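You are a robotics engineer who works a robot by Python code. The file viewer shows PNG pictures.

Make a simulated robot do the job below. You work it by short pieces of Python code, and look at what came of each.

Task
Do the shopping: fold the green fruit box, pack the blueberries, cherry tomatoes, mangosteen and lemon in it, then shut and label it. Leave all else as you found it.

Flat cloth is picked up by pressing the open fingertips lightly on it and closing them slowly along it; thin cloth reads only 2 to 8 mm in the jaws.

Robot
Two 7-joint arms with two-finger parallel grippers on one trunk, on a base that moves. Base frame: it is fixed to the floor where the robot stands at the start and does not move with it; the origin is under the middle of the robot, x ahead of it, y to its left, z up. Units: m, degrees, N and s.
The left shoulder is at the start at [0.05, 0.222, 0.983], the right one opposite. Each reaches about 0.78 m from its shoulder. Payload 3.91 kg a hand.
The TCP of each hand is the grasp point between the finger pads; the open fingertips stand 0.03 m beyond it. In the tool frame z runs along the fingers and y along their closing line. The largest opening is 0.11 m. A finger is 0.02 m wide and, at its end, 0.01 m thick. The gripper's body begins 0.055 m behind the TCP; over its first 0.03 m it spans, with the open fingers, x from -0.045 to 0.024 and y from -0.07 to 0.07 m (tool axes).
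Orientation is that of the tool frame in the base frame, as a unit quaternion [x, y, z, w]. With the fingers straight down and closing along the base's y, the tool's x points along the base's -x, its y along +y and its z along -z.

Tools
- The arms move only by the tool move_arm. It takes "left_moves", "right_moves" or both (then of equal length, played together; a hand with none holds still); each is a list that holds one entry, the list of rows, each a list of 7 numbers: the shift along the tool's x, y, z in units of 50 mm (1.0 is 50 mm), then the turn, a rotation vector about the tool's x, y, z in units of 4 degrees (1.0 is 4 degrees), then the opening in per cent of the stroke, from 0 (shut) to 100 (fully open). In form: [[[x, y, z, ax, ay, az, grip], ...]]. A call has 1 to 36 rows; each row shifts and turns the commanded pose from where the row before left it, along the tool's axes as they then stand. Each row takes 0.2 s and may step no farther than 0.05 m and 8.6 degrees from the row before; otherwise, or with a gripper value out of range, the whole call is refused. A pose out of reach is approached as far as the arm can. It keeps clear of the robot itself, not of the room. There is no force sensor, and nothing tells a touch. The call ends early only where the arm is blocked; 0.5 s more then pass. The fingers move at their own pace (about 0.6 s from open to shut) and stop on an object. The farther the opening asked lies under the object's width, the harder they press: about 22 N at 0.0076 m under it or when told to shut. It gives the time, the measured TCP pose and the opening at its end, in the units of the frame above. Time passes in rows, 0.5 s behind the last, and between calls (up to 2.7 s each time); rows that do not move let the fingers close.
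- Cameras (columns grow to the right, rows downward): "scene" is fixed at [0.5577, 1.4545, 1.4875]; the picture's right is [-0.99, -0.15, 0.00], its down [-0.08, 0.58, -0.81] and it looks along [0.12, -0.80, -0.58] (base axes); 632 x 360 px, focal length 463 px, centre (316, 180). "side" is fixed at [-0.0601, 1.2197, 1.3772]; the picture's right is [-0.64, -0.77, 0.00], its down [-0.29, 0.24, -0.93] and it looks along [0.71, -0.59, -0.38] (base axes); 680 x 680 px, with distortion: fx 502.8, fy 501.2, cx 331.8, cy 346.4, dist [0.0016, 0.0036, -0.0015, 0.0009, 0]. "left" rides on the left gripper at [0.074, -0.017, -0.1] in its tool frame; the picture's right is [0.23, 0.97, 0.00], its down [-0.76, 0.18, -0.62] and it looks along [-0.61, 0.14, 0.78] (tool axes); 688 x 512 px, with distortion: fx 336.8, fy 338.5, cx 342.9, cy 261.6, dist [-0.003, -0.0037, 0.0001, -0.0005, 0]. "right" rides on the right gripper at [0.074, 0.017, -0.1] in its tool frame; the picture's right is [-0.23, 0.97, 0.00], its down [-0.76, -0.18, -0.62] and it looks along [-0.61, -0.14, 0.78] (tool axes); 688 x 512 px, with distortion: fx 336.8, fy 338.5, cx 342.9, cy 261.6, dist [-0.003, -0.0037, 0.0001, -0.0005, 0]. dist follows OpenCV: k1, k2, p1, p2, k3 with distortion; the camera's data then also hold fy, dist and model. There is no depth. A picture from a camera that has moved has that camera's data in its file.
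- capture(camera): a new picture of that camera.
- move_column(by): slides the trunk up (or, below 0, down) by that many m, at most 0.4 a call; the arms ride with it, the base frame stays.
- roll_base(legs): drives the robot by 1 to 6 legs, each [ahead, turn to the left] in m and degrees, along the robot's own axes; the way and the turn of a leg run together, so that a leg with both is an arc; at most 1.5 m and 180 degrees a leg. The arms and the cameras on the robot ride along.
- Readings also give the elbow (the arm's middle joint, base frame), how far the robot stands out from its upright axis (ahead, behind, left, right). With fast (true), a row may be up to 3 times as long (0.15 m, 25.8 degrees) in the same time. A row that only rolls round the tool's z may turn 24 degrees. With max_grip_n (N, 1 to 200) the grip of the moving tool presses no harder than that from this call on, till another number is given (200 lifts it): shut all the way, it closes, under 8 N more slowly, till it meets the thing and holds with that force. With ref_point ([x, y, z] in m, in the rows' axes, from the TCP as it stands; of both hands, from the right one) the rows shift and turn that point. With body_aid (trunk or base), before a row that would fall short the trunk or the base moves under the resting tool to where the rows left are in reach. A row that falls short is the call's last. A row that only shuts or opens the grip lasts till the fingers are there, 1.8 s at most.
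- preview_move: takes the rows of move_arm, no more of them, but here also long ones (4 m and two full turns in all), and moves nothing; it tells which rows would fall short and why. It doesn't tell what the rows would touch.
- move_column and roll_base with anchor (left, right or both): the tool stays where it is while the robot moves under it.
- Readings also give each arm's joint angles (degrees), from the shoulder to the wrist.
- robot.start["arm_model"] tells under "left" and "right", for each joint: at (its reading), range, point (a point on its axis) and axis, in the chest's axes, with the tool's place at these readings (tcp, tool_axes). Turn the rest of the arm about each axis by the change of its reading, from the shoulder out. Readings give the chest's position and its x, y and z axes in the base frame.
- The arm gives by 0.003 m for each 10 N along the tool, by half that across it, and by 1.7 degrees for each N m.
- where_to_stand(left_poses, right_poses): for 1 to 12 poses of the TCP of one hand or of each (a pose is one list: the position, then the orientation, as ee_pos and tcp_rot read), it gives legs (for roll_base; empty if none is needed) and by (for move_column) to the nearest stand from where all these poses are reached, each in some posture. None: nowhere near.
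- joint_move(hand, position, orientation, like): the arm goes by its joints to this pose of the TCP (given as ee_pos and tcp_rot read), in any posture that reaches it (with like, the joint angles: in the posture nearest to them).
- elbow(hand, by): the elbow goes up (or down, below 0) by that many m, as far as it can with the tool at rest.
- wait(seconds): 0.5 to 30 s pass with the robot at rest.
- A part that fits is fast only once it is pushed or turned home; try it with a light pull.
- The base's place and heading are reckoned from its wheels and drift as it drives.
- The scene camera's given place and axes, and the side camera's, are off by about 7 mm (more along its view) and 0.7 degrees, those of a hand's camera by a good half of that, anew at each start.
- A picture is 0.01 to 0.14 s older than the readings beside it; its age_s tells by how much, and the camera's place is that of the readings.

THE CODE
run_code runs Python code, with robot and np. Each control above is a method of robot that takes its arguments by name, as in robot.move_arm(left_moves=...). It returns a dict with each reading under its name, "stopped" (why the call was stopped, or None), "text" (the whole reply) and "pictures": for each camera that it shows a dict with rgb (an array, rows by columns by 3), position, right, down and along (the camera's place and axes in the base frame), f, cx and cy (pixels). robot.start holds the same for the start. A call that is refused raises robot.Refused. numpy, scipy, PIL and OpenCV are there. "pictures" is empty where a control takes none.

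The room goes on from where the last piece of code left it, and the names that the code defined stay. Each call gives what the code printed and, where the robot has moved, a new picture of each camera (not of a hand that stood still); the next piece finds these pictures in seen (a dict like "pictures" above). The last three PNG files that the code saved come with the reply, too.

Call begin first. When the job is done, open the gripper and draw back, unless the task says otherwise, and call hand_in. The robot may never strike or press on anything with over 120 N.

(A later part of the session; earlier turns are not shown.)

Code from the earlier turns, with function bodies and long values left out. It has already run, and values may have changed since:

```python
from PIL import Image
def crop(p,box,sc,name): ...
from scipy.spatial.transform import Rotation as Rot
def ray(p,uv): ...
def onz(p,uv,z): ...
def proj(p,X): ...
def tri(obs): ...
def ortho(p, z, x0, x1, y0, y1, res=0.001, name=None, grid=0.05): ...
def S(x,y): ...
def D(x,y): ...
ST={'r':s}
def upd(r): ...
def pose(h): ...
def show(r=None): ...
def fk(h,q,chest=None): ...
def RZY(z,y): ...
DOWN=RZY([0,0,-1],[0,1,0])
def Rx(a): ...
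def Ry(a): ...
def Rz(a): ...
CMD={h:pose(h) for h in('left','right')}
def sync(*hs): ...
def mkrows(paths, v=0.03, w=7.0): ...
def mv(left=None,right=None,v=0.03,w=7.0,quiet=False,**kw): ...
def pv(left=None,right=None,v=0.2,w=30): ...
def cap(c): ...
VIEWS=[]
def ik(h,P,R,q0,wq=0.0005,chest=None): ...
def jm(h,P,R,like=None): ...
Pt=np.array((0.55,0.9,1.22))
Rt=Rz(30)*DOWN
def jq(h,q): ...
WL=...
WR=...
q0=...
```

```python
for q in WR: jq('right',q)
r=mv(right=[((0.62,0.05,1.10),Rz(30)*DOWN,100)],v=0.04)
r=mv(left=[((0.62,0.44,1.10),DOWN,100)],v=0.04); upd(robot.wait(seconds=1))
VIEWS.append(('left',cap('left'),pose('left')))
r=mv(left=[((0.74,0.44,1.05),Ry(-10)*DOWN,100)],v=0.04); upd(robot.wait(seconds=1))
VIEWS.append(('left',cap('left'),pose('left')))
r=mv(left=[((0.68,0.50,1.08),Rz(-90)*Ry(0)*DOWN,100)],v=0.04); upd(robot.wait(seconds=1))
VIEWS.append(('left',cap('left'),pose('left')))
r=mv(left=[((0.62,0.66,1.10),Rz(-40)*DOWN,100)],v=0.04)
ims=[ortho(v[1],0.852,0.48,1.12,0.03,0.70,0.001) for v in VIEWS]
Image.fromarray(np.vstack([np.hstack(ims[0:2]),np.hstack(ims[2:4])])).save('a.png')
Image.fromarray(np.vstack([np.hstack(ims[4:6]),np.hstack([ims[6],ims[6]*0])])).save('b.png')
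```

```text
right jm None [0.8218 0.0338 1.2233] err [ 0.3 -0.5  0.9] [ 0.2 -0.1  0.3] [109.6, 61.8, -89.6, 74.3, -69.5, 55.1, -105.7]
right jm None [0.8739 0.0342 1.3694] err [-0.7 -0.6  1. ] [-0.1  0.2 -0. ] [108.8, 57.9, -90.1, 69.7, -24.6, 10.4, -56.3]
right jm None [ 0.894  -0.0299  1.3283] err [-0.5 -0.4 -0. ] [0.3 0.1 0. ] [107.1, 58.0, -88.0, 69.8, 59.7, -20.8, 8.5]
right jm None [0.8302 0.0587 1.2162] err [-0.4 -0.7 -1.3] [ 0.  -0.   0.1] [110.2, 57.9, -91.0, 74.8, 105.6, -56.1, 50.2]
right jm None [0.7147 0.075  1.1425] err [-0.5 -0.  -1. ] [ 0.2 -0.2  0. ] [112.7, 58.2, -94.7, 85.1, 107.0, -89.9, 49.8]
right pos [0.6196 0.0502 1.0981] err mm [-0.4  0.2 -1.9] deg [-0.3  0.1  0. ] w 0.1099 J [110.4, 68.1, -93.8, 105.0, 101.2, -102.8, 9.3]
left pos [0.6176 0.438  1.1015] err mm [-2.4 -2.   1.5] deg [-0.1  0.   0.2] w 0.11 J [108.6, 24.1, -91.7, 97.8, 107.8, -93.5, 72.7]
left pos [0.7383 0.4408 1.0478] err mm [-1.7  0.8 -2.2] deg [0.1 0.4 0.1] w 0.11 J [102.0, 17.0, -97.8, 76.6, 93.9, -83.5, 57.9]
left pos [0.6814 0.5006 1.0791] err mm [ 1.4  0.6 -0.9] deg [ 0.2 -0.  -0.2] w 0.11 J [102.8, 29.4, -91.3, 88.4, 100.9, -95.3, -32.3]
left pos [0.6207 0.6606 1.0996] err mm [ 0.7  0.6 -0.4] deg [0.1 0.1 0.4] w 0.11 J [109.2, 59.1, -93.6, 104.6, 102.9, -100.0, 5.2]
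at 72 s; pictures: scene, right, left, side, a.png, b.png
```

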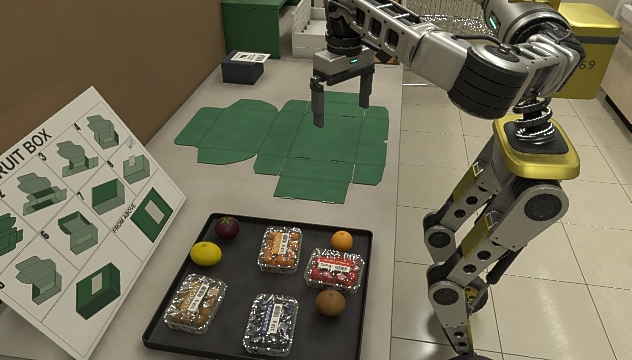

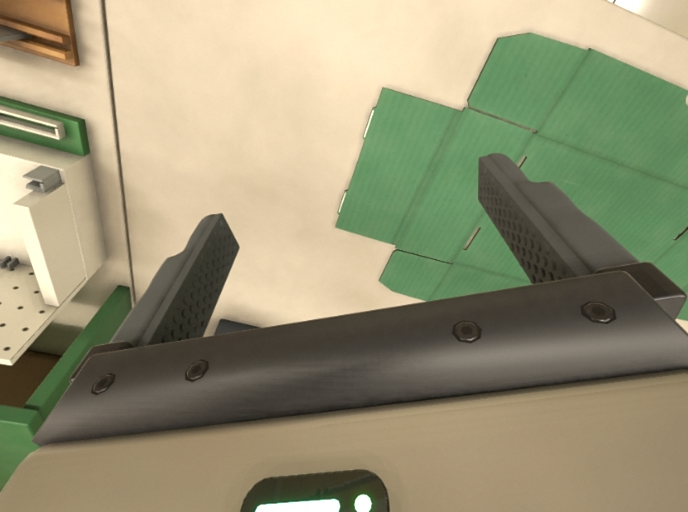

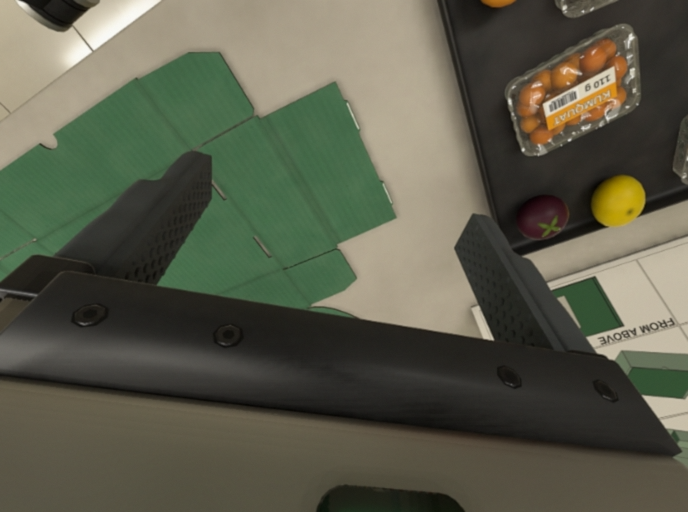

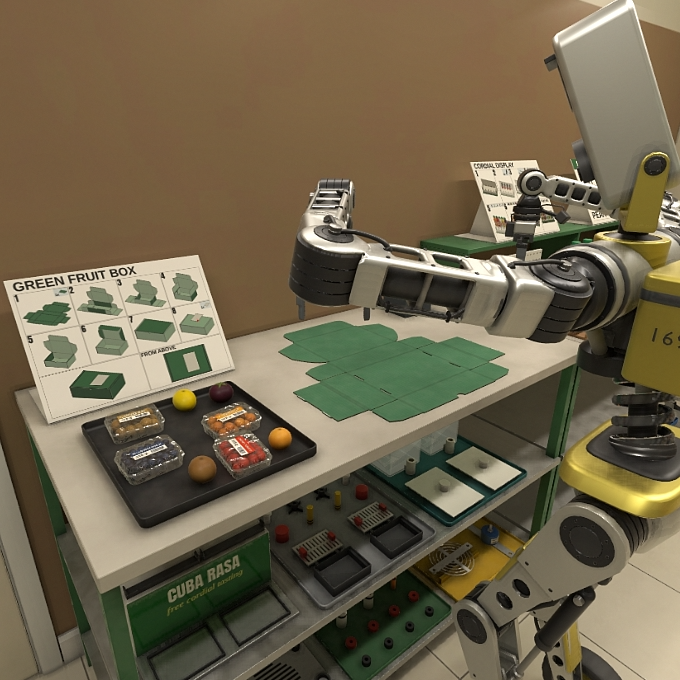

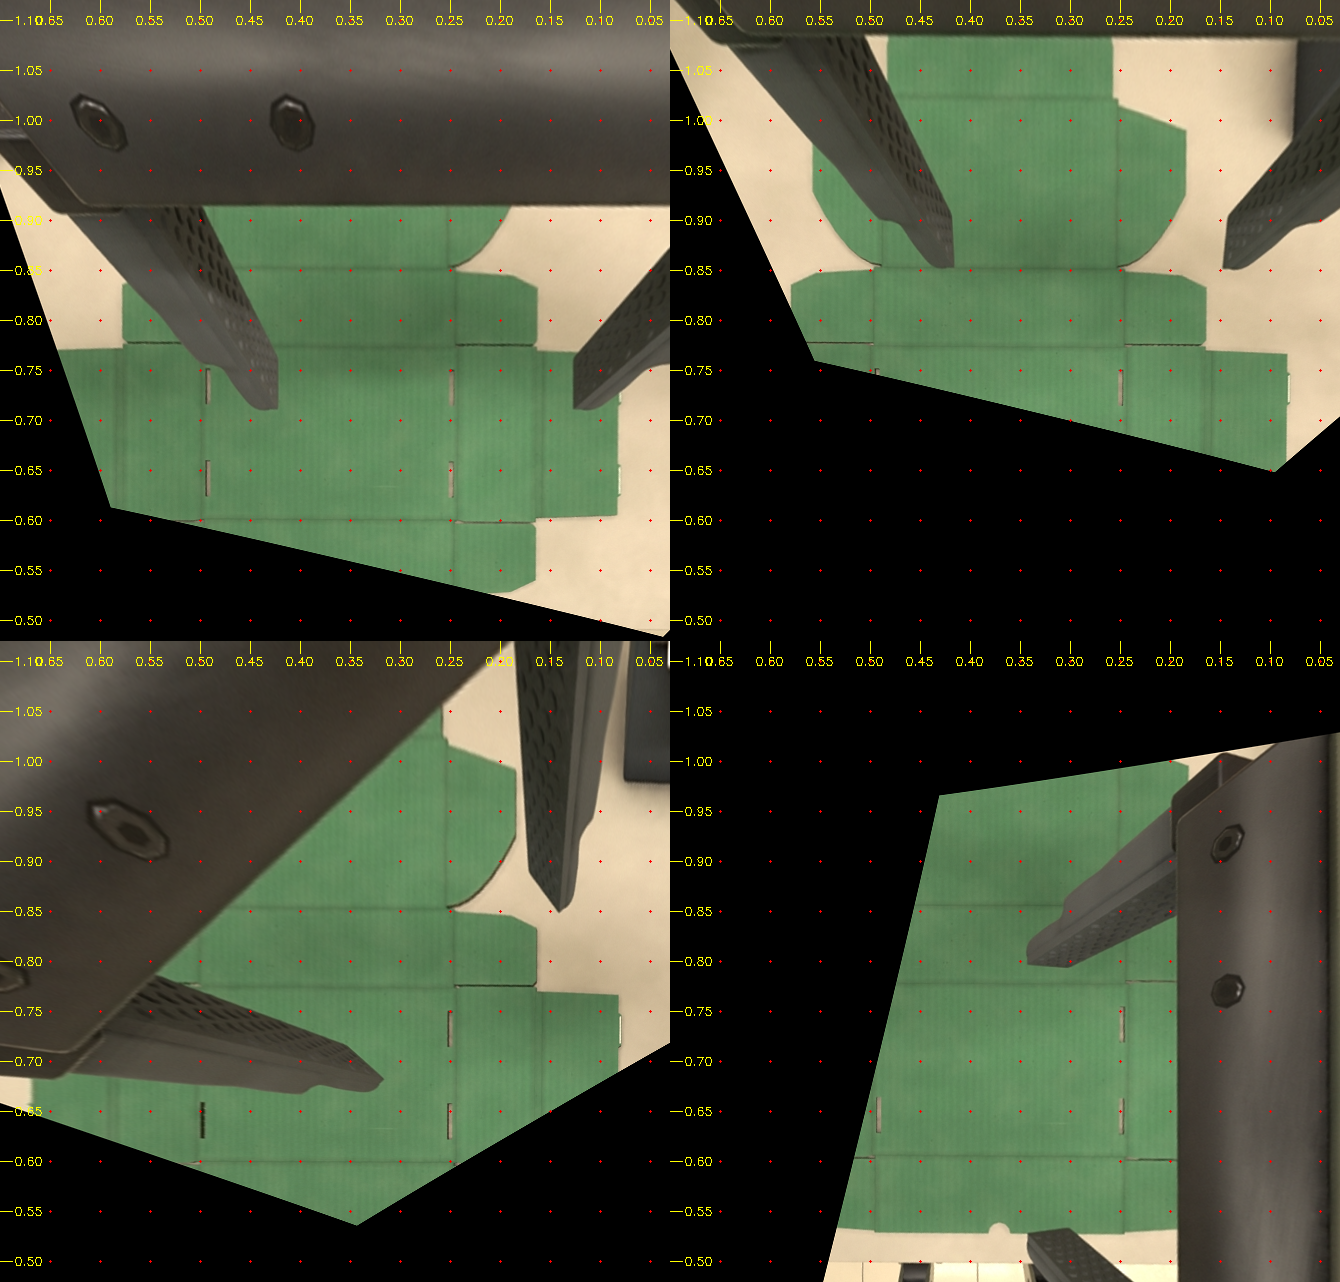

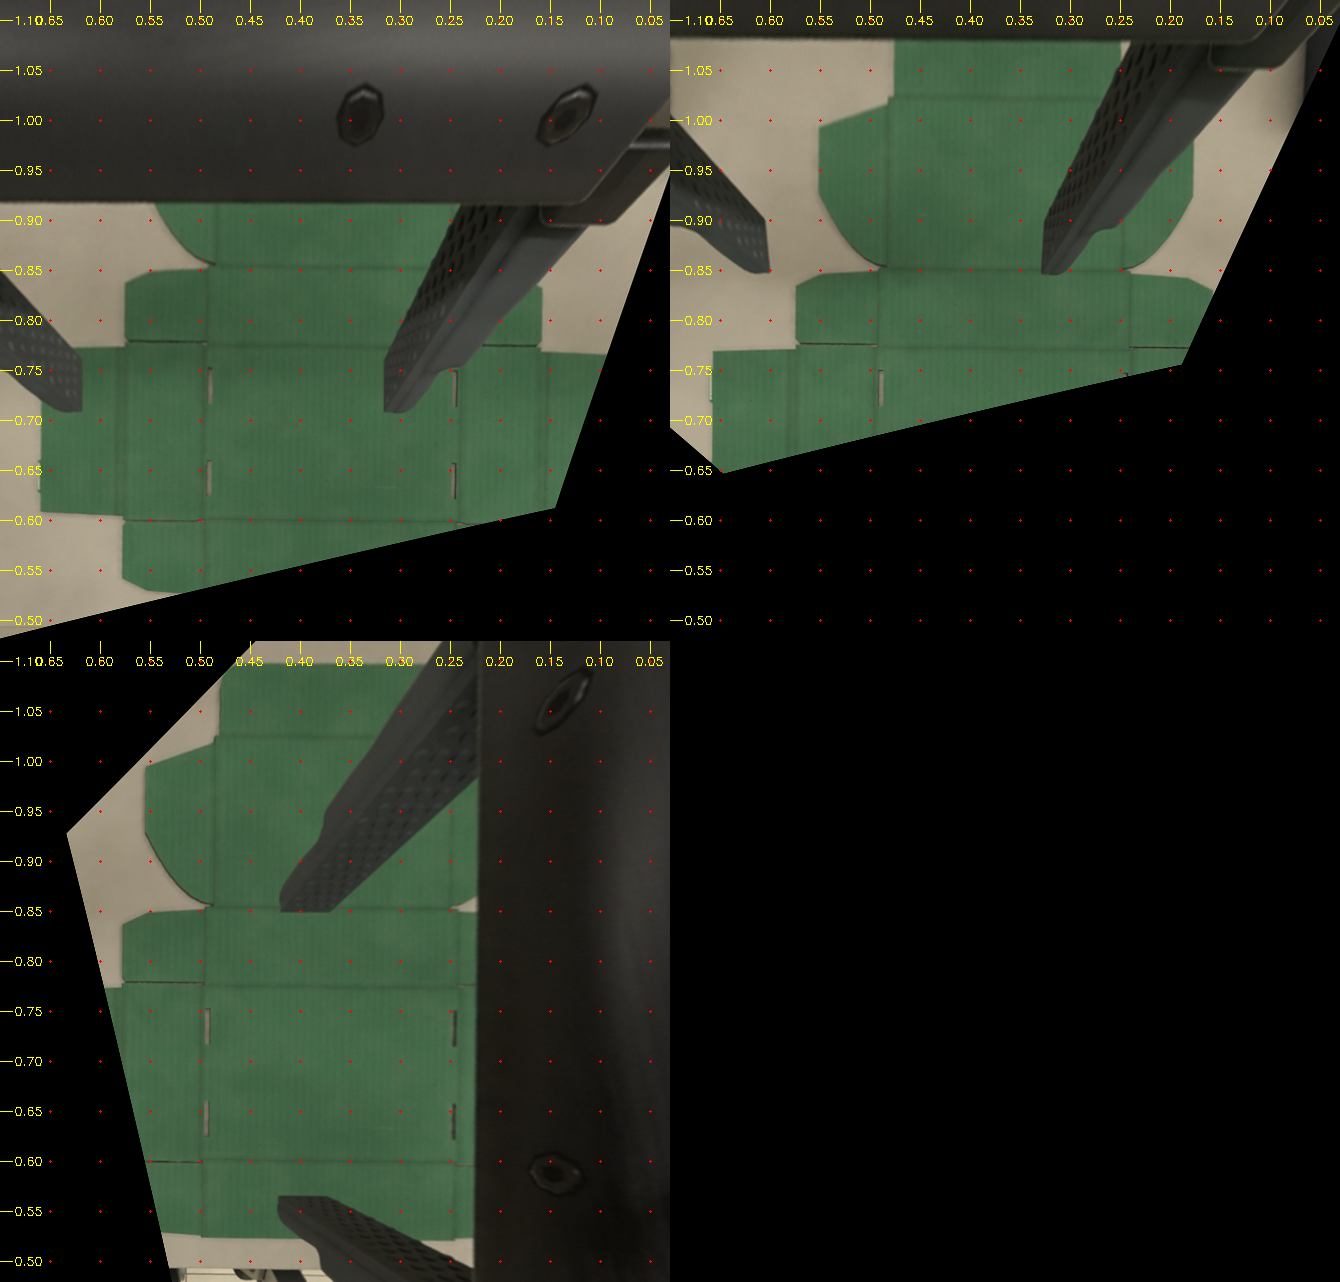

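```python
r=mv(right=[((0.60,0.03,0.93),Rz(30)*DOWN,0)],v=0.03)
r=mv(right=[((0.60,0.03,0.895),None,0)],v=0.01)
log=[]
for z in np.arange(0.892,0.8735,-0.002):
    r=mv(right=[((0.60,0.03,z),None,0)],quiet=True); log.append((z,pose('right')[0][2],r['chest position'][2])); print(np.round(log[-1],4), np.round((log[-1][1]-z)*1000,1))
    if log[-1][1]-z>0.005: break
p=cap('right'); crop(p,(200,100,500,320),4,'a.png')
crop(cap('scene'),(280,40,400,130),8,'b.png')
r=mv(right=[((0.60,0.03,0.90),None,0)],v=0.01)
```

```text
right pos [0.5976 0.0293 0.9301] err mm [-2.4 -0.7  0.1] deg [-0.2 -0.3 -0.1] w 0.0001 J [90.3, 75.5, -102.9, 111.8, 85.0, -78.2, 8.3]
right pos [0.5999 0.0302 0.8948] err mm [-0.1  0.2 -0.2] deg [-0.2 -0.3 -0.1] w 0.0001 J [85.9, 73.8, -104.4, 109.6, 82.2, -73.1, 8.6]
[0.892  0.8922 1.1829] 0.2
[0.89   0.8912 1.1829] 1.2
[0.888  0.8878 1.1829] -0.2
[0.886  0.8862 1.1829] 0.2
[0.884  0.8841 1.1829] 0.1
[0.882  0.8827 1.1829] 0.7
[0.88   0.8809 1.183 ] 0.9
[0.878  0.8809 1.1831] 2.9
[0.876  0.8809 1.1839] 4.9
[0.874  0.8809 1.184 ] 6.9
right pos [0.5989 0.0297 0.9005] err mm [-1.1 -0.3  0.5] deg [-0.3 -0.2 -0.1] w 0.0001 J [85.5, 74.2, -103.1, 110.0, 82.4, -74.0, 8.5]
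at 80 s; pictures: scene, right, side, a.png, b.png
```

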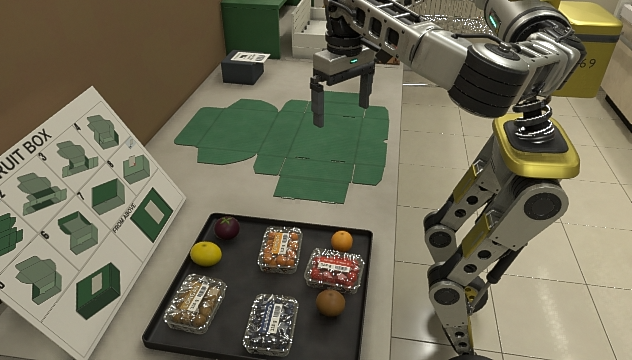

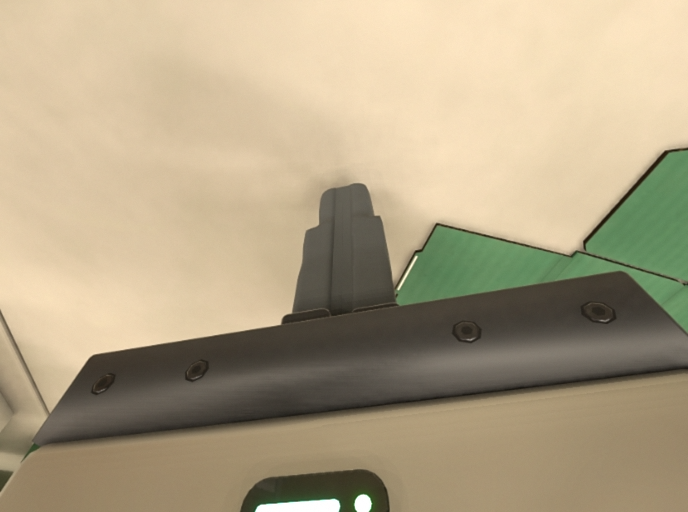

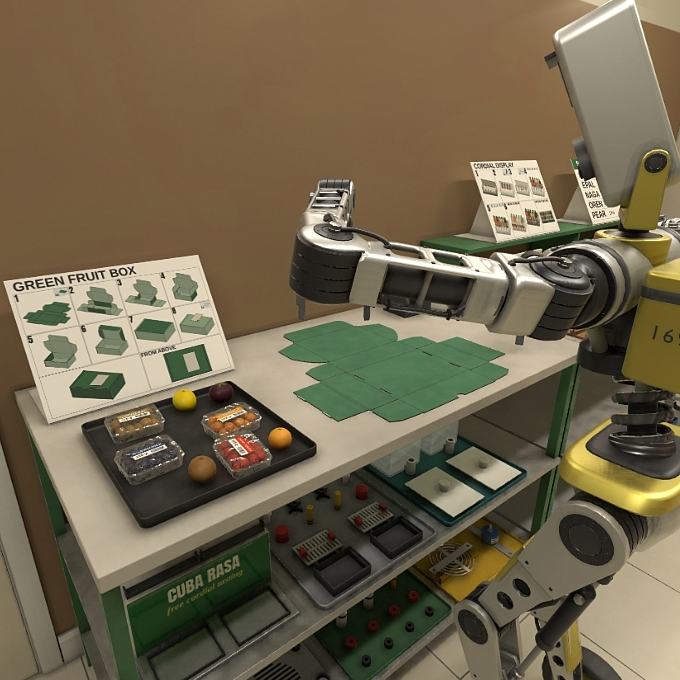

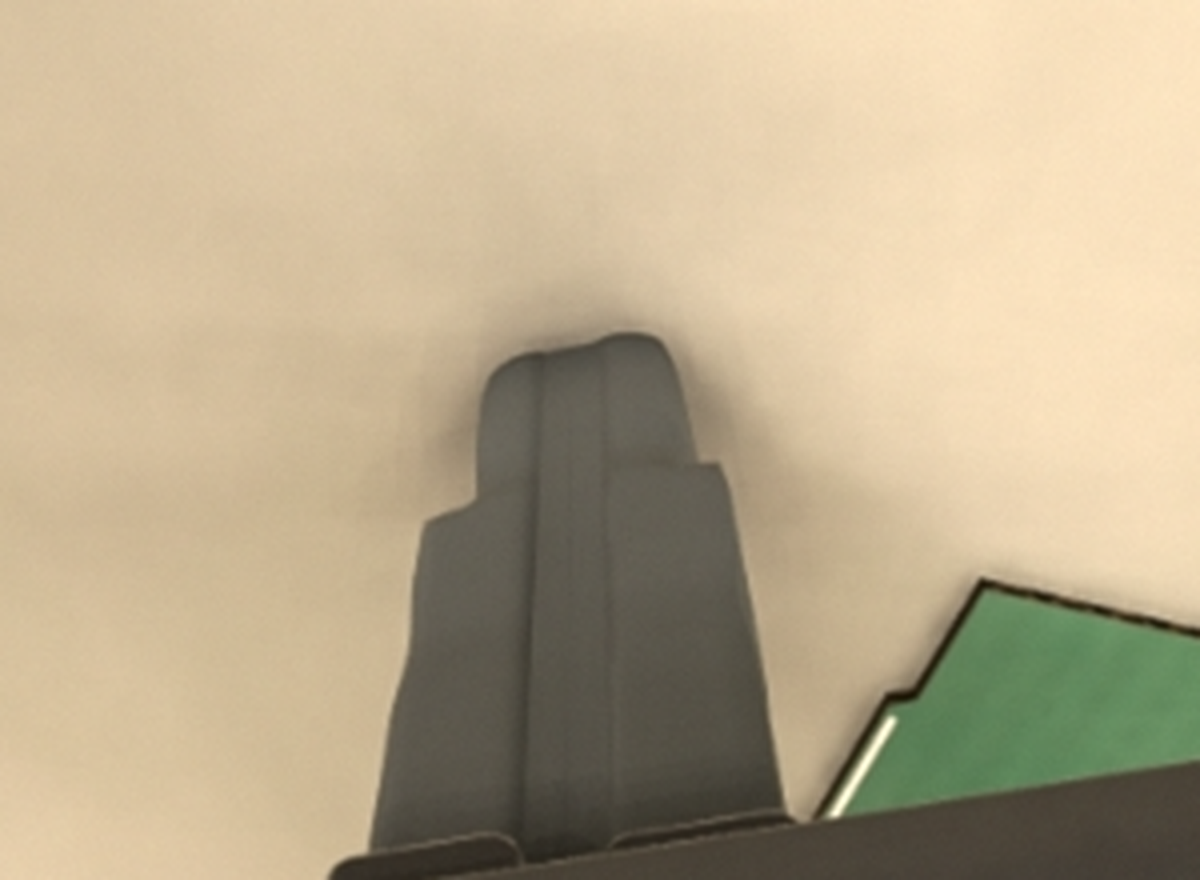

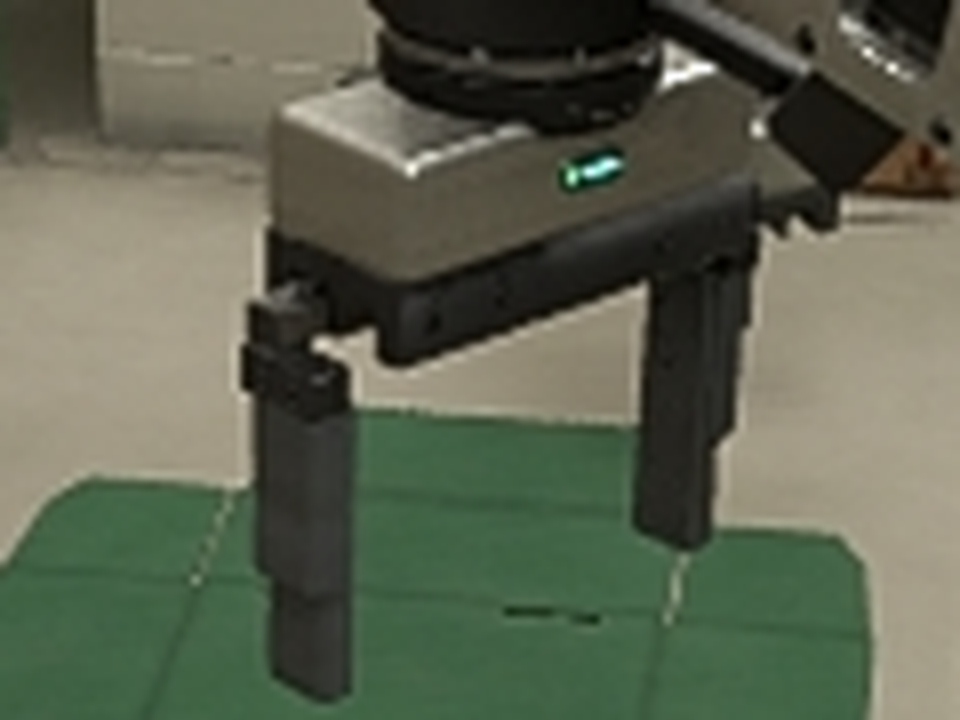

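```python
ZT=0.8505
def T(tip,R,g=None,off=(0,0,0)):
    # TCP pose so that the point (off from the middle of the fingertips' end) is at tip
    return (np.array(tip,float)-R.apply(np.array([0,0,0.03])+np.array(off)),R,g)
RL=Rz(-90)*DOWN; RR=Rz(90)*DOWN
def touch(h,step=0.0015,over=0.002,zmin=0.872,d=(0,0,-1),nmax=20):
    p,R=CMD[h]; p=p.copy(); d=np.array(d,float)
    for i in range(nmax):
        p=p+d*step
        mv(**{h:[(p,None,None)]},quiet=True); e=(p-pose(h)[0])@d
        if e>over or p[2]<zmin: break
    print(h,'touch: cmd',p,'meas',pose(h)[0],'over mm',round(e*1000,1)); return e
mv(left=[((0.735,0.42,1.0),RL,40)],right=[((0.58,0.10,0.97),Rz(60)*DOWN,100)])
mv(left=[((0.735,0.40,0.892),RL,40)])
touch('left',over=0.0028)
R1=Ry(3)*RR
print(R1.as_matrix())
```

```text
left pos [0.7354 0.4196 1.0007] err mm [ 0.4 -0.4  0.7] deg [ 0.2  0.2 -0.2] w 0.0444 J [92.5, 10.0, -94.3, 64.7, 93.9, -87.8, -37.0]
right pos [0.5786 0.0996 0.9715] err mm [-1.4 -0.4  1.5] deg [-0.1 -0.1  0. ] w 0.1101 J [90.3, 69.9, -96.3, 121.6, 86.7, -84.7, -6.7]
left pos [0.7367 0.3996 0.8914] err mm [ 1.7 -0.4 -0.6] deg [ 0.2  0.2 -0. ] w 0.0444 J [81.7, 4.7, -97.2, 57.2, 87.2, -79.2, -38.2]
left touch: cmd [0.735 0.4   0.88 ] meas [0.7375 0.3993 0.8829] over mm 2.9
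[[-0.     -0.9986 -0.0523]
 [-1.      0.      0.    ]
 [ 0.      0.0523 -0.9986]]
at 88 s; pictures: scene, right, left, side
```

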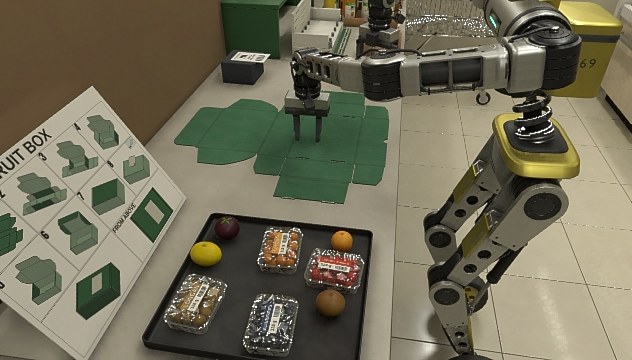

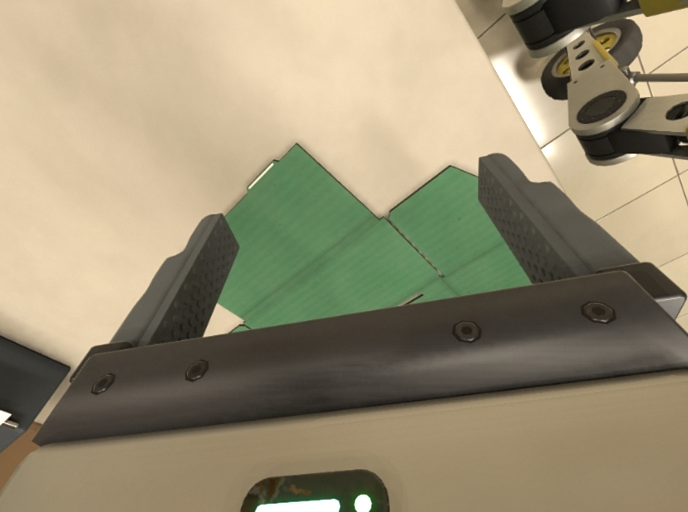

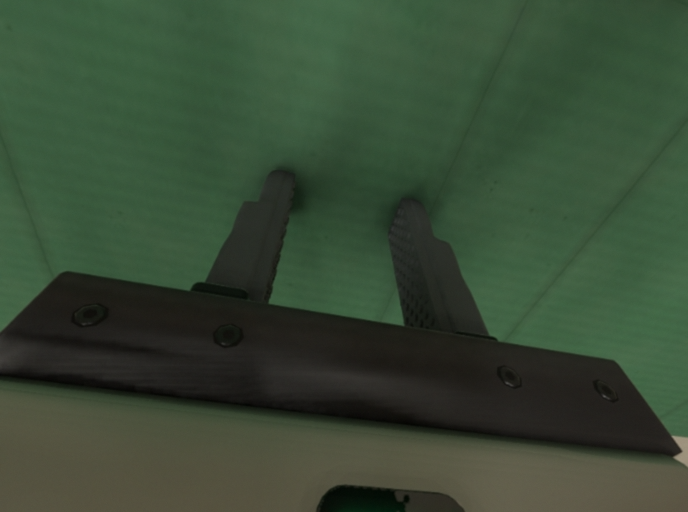

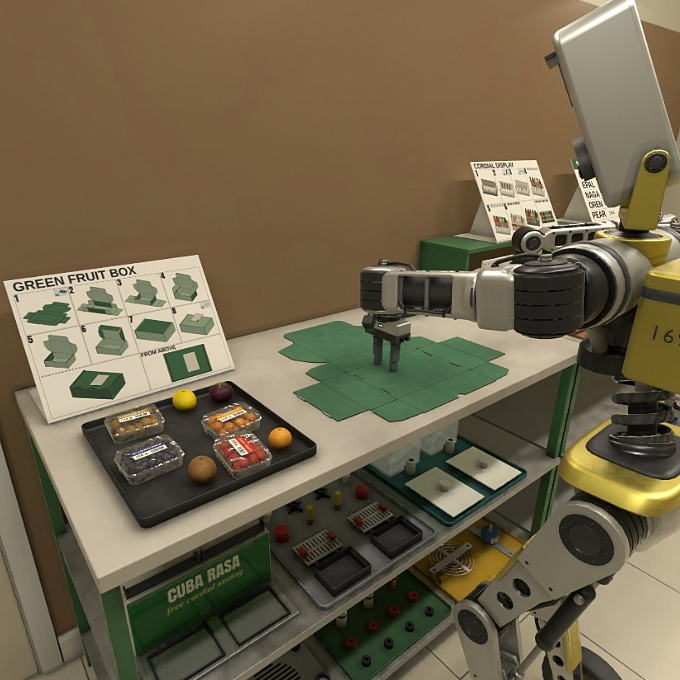

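```python
R1=Ry(-2)*RR
mv(right=[T((0.518,0.335,0.90),R1,100,off=(0,0.055,0))])
mv(right=[T((0.518,0.335,0.856),R1,100,off=(0,0.055,0))],v=0.015)
touch('right',step=0.001,over=0.001)
p=cap('right'); crop(p,(380,80,620,260),5,'a.png')
```

```text
right pos [0.5693 0.3355 0.933 ] err mm [-2.6  0.5  1.1] deg [0.2 0.1 0. ] w 0.1101 J [86.2, 25.2, -97.5, 112.9, 81.1, -82.9, 0.0]
right pos [0.5717 0.3356 0.8893] err mm [-0.2  0.6  1.4] deg [ 0.2 -0.   0. ] w 0.1101 J [81.4, 24.8, -100.8, 110.4, 75.4, -79.1, -0.6]
right touch: cmd [0.5719 0.335  0.8869] meas [0.5723 0.3364 0.8897] over mm 2.8
at 91 s; pictures: scene, right, side, a.png
```

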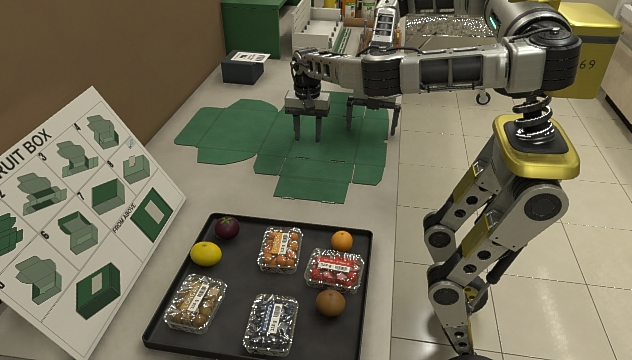

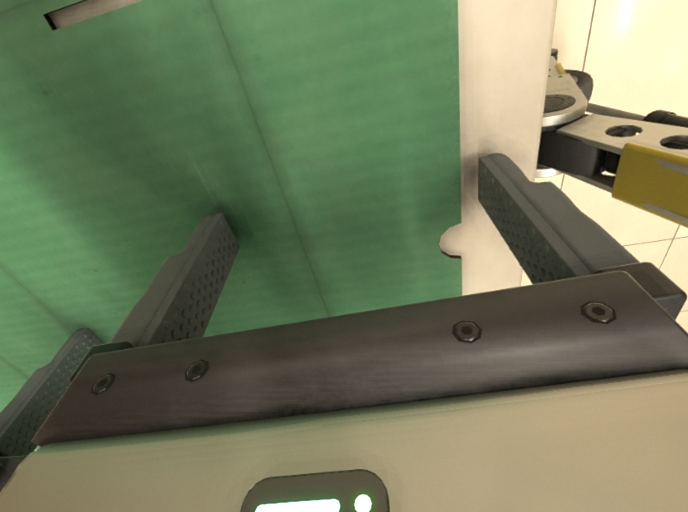

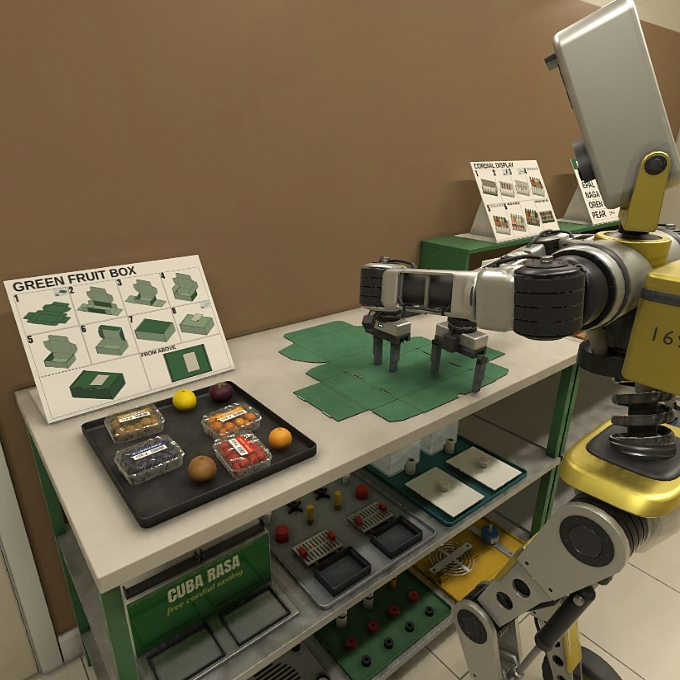

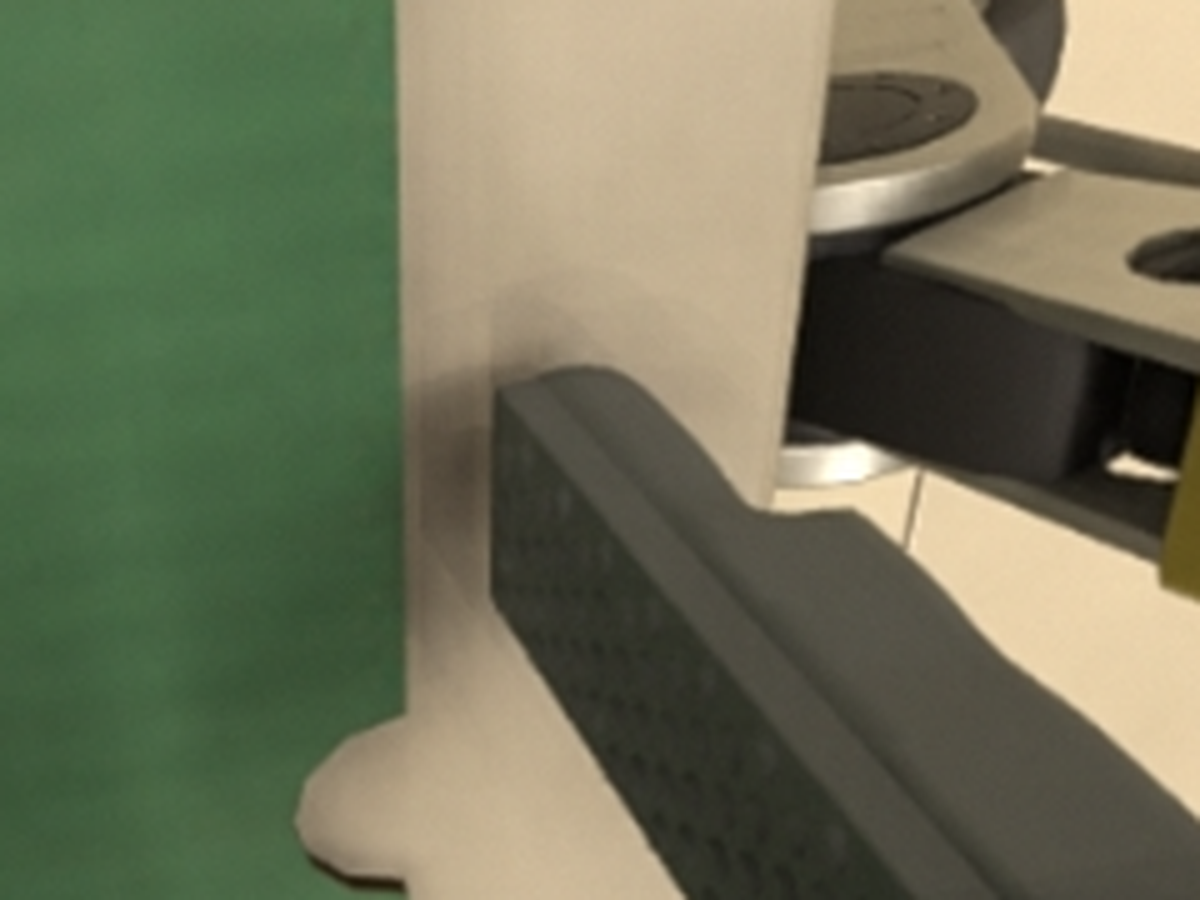

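```python
def stepz(h,zs,**kw):
    p=CMD[h][0].copy()
    for z in zs:
        p[2]=z; r=mv(**{h:[(p.copy(),None,None)]},quiet=True,**kw); print(round(z,4),pose(h)[0],np.round((pose(h)[0]-p)*1000,1),r[h+'_gripper_width'])
stepz('right',[0.8855,0.884,0.883,0.882,0.881,0.880])
```

```text
0.8855 [0.5719 0.3347 0.8866] [-0.  -0.3  1.1] 0.1101
0.884 [0.5709 0.3353 0.8851] [-1.   0.3  1.1] 0.1101
0.883 [0.5717 0.3353 0.8831] [-0.2  0.3  0.1] 0.1101
0.882 [0.5715 0.3351 0.8816] [-0.4  0.1 -0.4] 0.1101
0.881 [0.5716 0.3351 0.8814] [-0.3  0.1  0.4] 0.1101
0.88 [0.5717 0.3352 0.8812] [-0.2  0.2  1.2] 0.1101
at 94 s; pictures: scene, right, side
```

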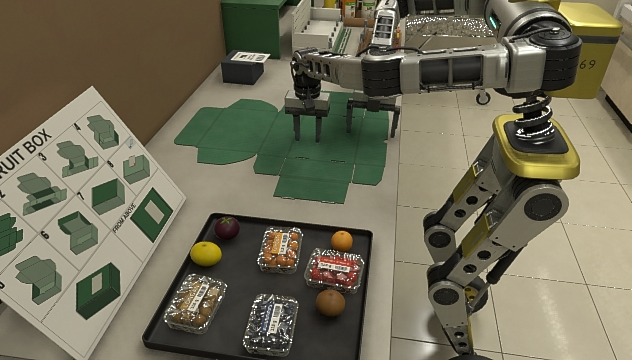

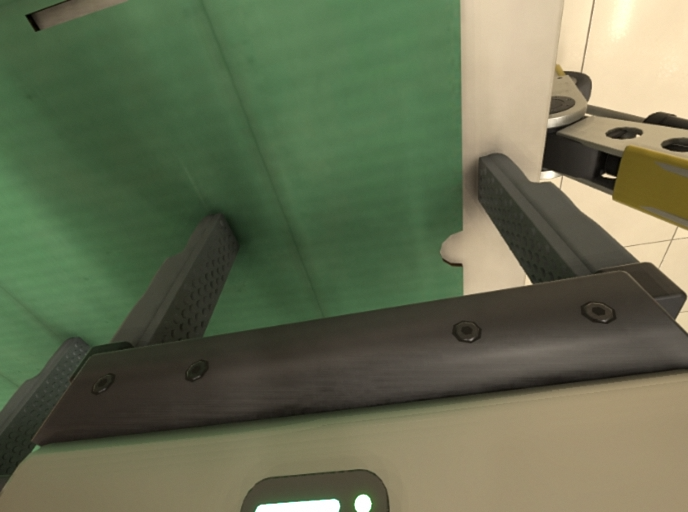

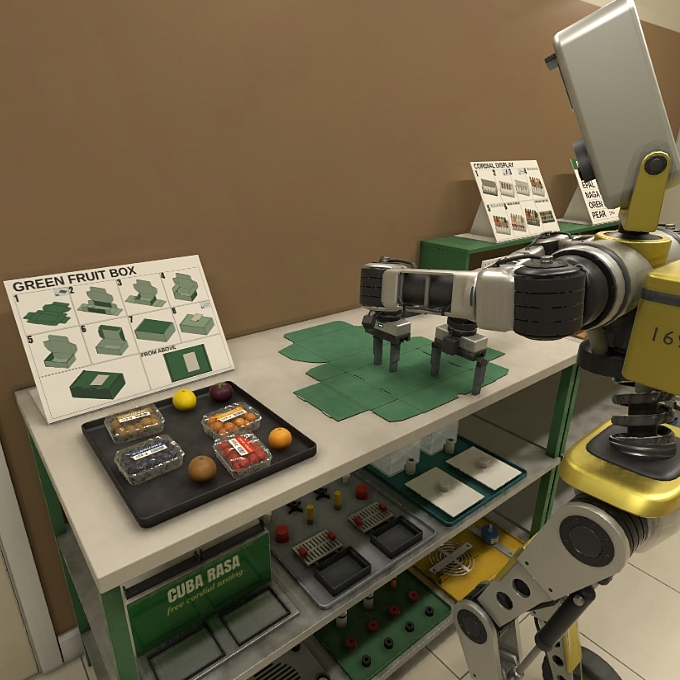

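```python
stepz('right',[0.8818])
r=mv(right=[(None,None,0)],max_grip_n=3)
r=upd(robot.wait(seconds=1)); print(r['right_gripper_width'],pose('right')[0])
crop(cap('right'),(300,0,688,300),3,'a.png')
stepz('right',[0.884,0.888,0.894,0.90])
crop(cap('scene'),(270,70,420,200),7,'b.png')
```

```text
0.8818 [0.5716 0.3352 0.8812] [-0.3  0.2 -0.6] 0.11
right pos [0.5702 0.3345 0.8824] err mm [-1.7 -0.5  0.6] deg [0.  0.1 0. ] w 0.0421 J [80.5, 24.5, -101.1, 110.0, 74.6, -79.0, -0.6]
0.0302 [0.5682 0.3359 0.8824]
0.884 [0.57   0.3362 0.8835] [-1.9  1.2 -0.5] 0.0086
0.888 [0.5727 0.3356 0.8882] [0.8 0.6 0.2] 0.0
0.894 [0.5702 0.3347 0.8952] [-1.7 -0.3  1.2] 0.0
0.9 [0.5709 0.3357 0.8998] [-1.   0.7 -0.2] 0.0
at 105 s; pictures: scene, right, side, a.png, b.png
```

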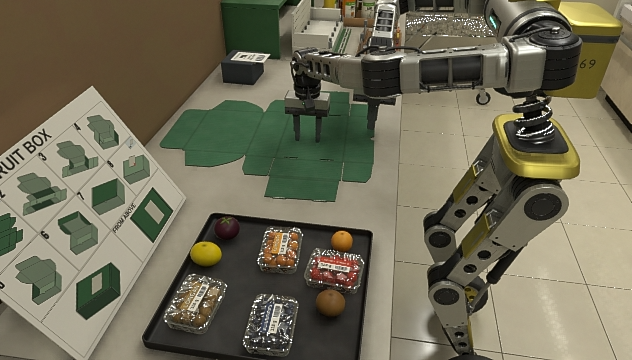

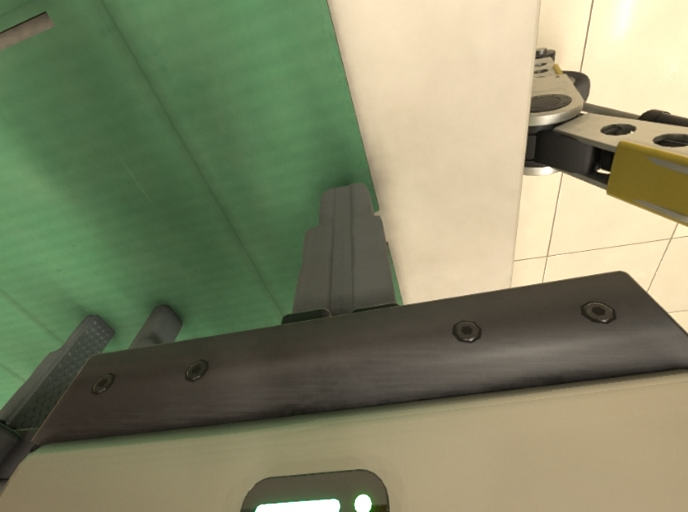

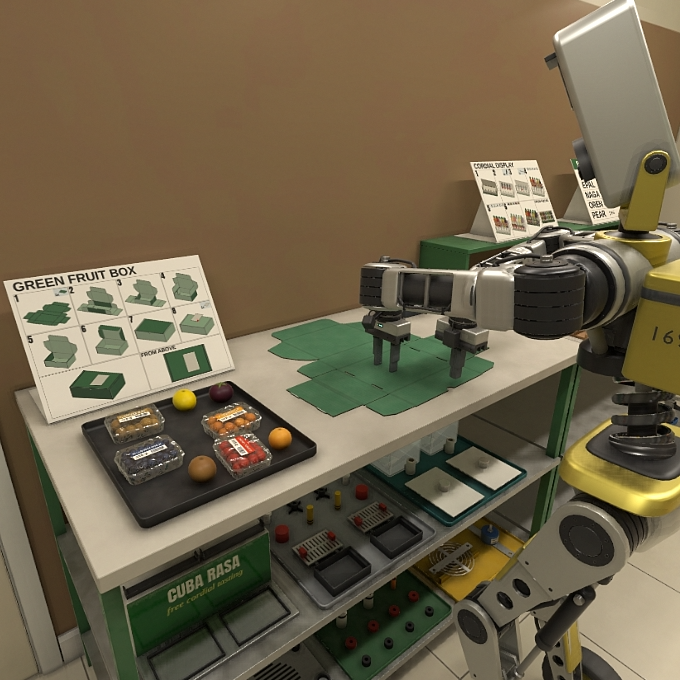

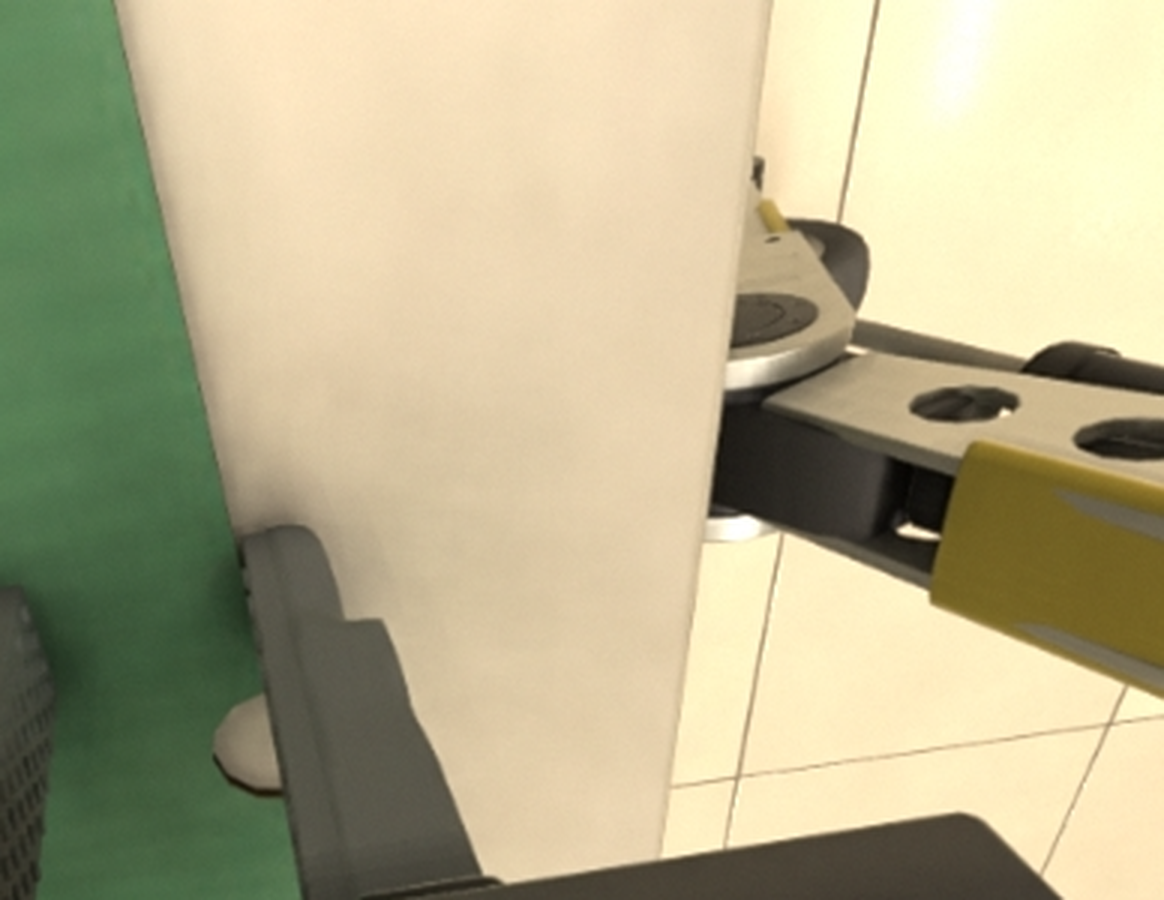

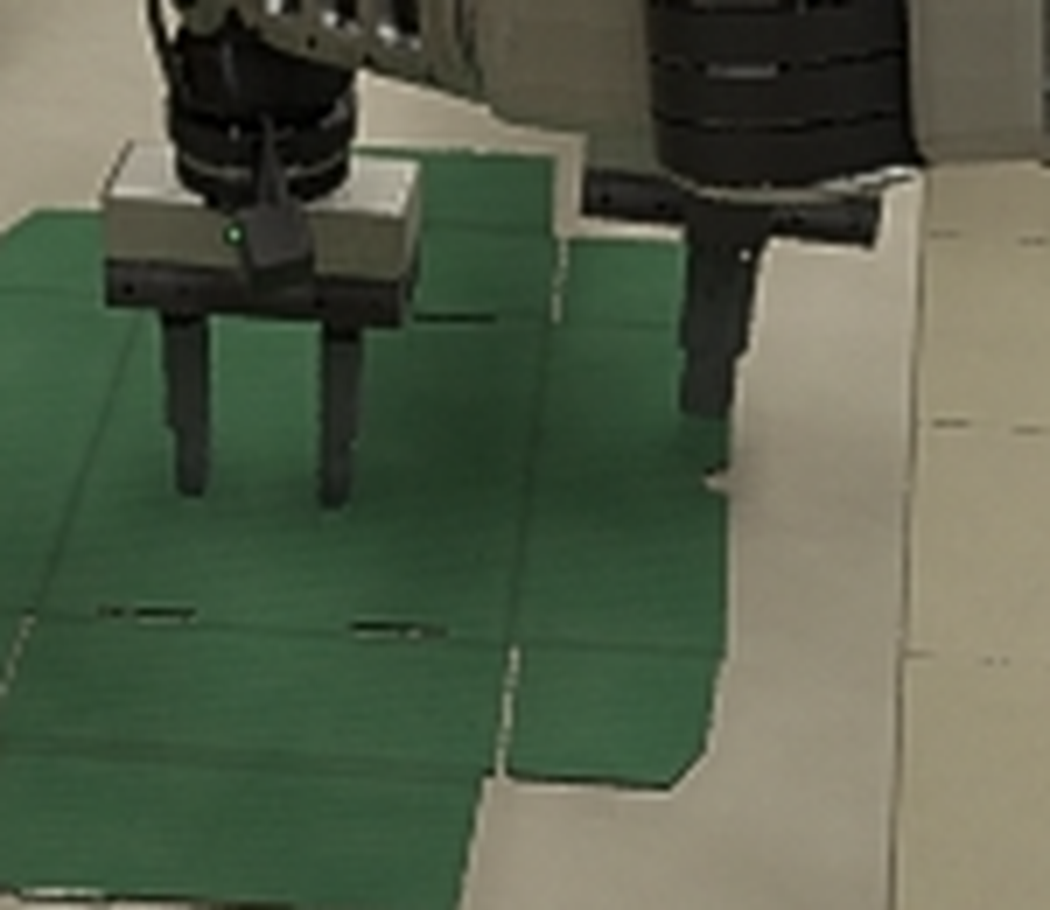

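```python
show(); print(CMD['left'][0])
stepz('left',[0.879,0.878,0.877,0.876])
print(ST['r']['chest position'])
ortho(cap('scene'),0.852,0.48,1.18,0.03,0.70,0.001,'a.png')
```

```text
t 104.8 stopped None base [0.2091, 0.3766, 1.3] chest [0.2069, 0.3742, 1.1826] out [0.586, 0.293, 0.293, 0.388]
  left [0.7376 0.3993 0.8829] z [-0.001  0.001 -1.   ] y [ 1.     0.    -0.001] w 0.0439 J [82.1, 4.2, -99.9, 56.3, 89.2, -77.0, -38.4] elb [0.548, 0.6055, 1.1372]
  right [0.5709 0.3357 0.8998] z [ 0.037  0.    -0.999] y [-0.999  0.    -0.037] w 0.0 J [83.0, 24.7, -100.6, 111.1, 76.9, -79.8, -0.3] elb [0.5427, 0.0519, 1.1472]
[0.735 0.4   0.88 ]
0.879 [0.7376 0.3993 0.8829] [ 2.6 -0.7  3.9] 0.0439
0.878 [0.7375 0.3994 0.8828] [ 2.5 -0.6  4.8] 0.0439
0.877 [0.7375 0.3994 0.8828] [ 2.5 -0.6  5.8] 0.0439
0.876 [0.7375 0.3994 0.8828] [ 2.5 -0.6  6.8] 0.0439
[0.2065, 0.3741, 1.1825]
at 106 s; pictures: scene, side, a.png
```

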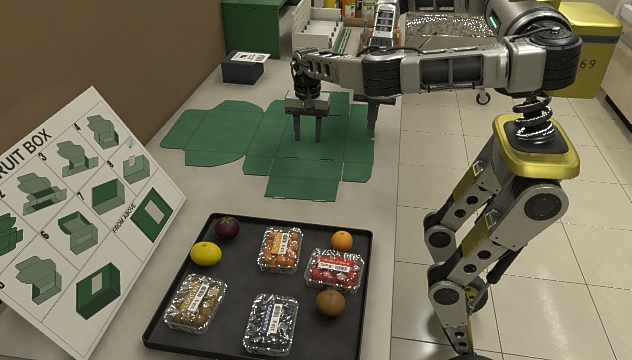

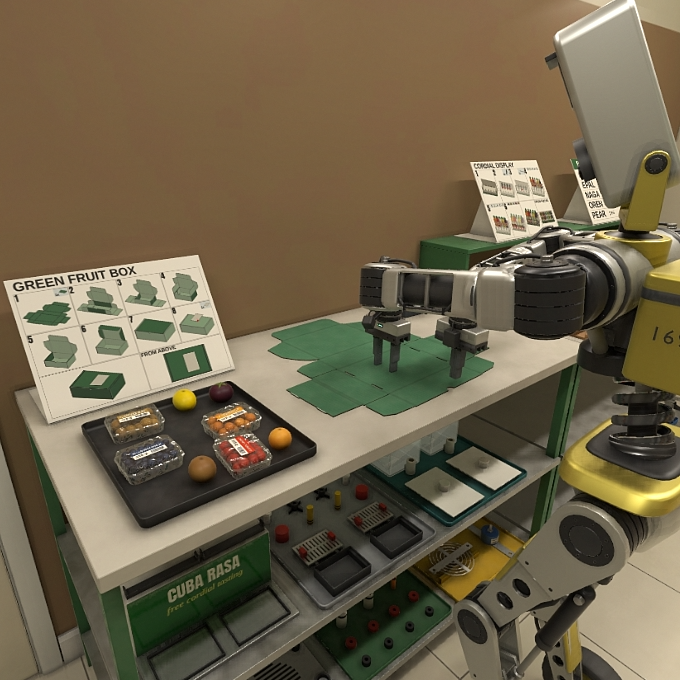

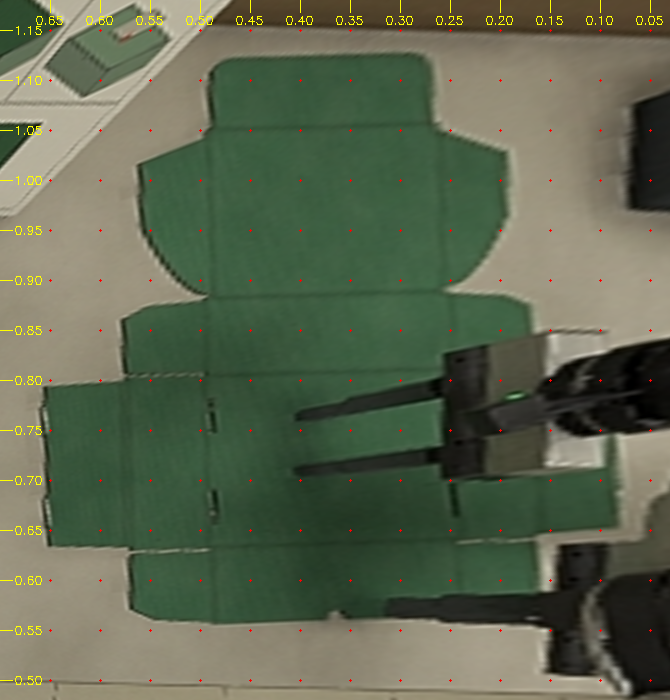

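```python
mv(right=[((0.56,0.30,0.93),None,100)])
stepz('left',[0.878])
mv(left=[((0.695,0.40,0.878),Rz(-2.3)*RL,None)],v=0.008)
ortho(cap('scene'),0.852,0.48,1.18,0.03,0.70,0.001,'a.png')
ortho(cap('right'),0.852,0.45,0.8,0.15,0.55,0.0005,'b.png')
```

```text
right pos [0.5584 0.3008 0.9293] err mm [-1.6  0.8 -0.7] deg [ 0.2 -0.3  0. ] w 0.11 J [86.0, 32.6, -98.7, 119.2, 79.6, -82.0, -1.0]
0.878 [0.7375 0.3994 0.8828] [ 2.5 -0.6  4.8] 0.0439
left pos [0.6969 0.3986 0.883 ] err mm [ 1.9 -1.4  5. ] deg [0.  0.  0.2] w 0.0433 J [82.5, 9.5, -100.2, 71.0, 86.6, -76.8, -30.9]
at 110 s; pictures: scene, right, left, side, a.png, b.png
```

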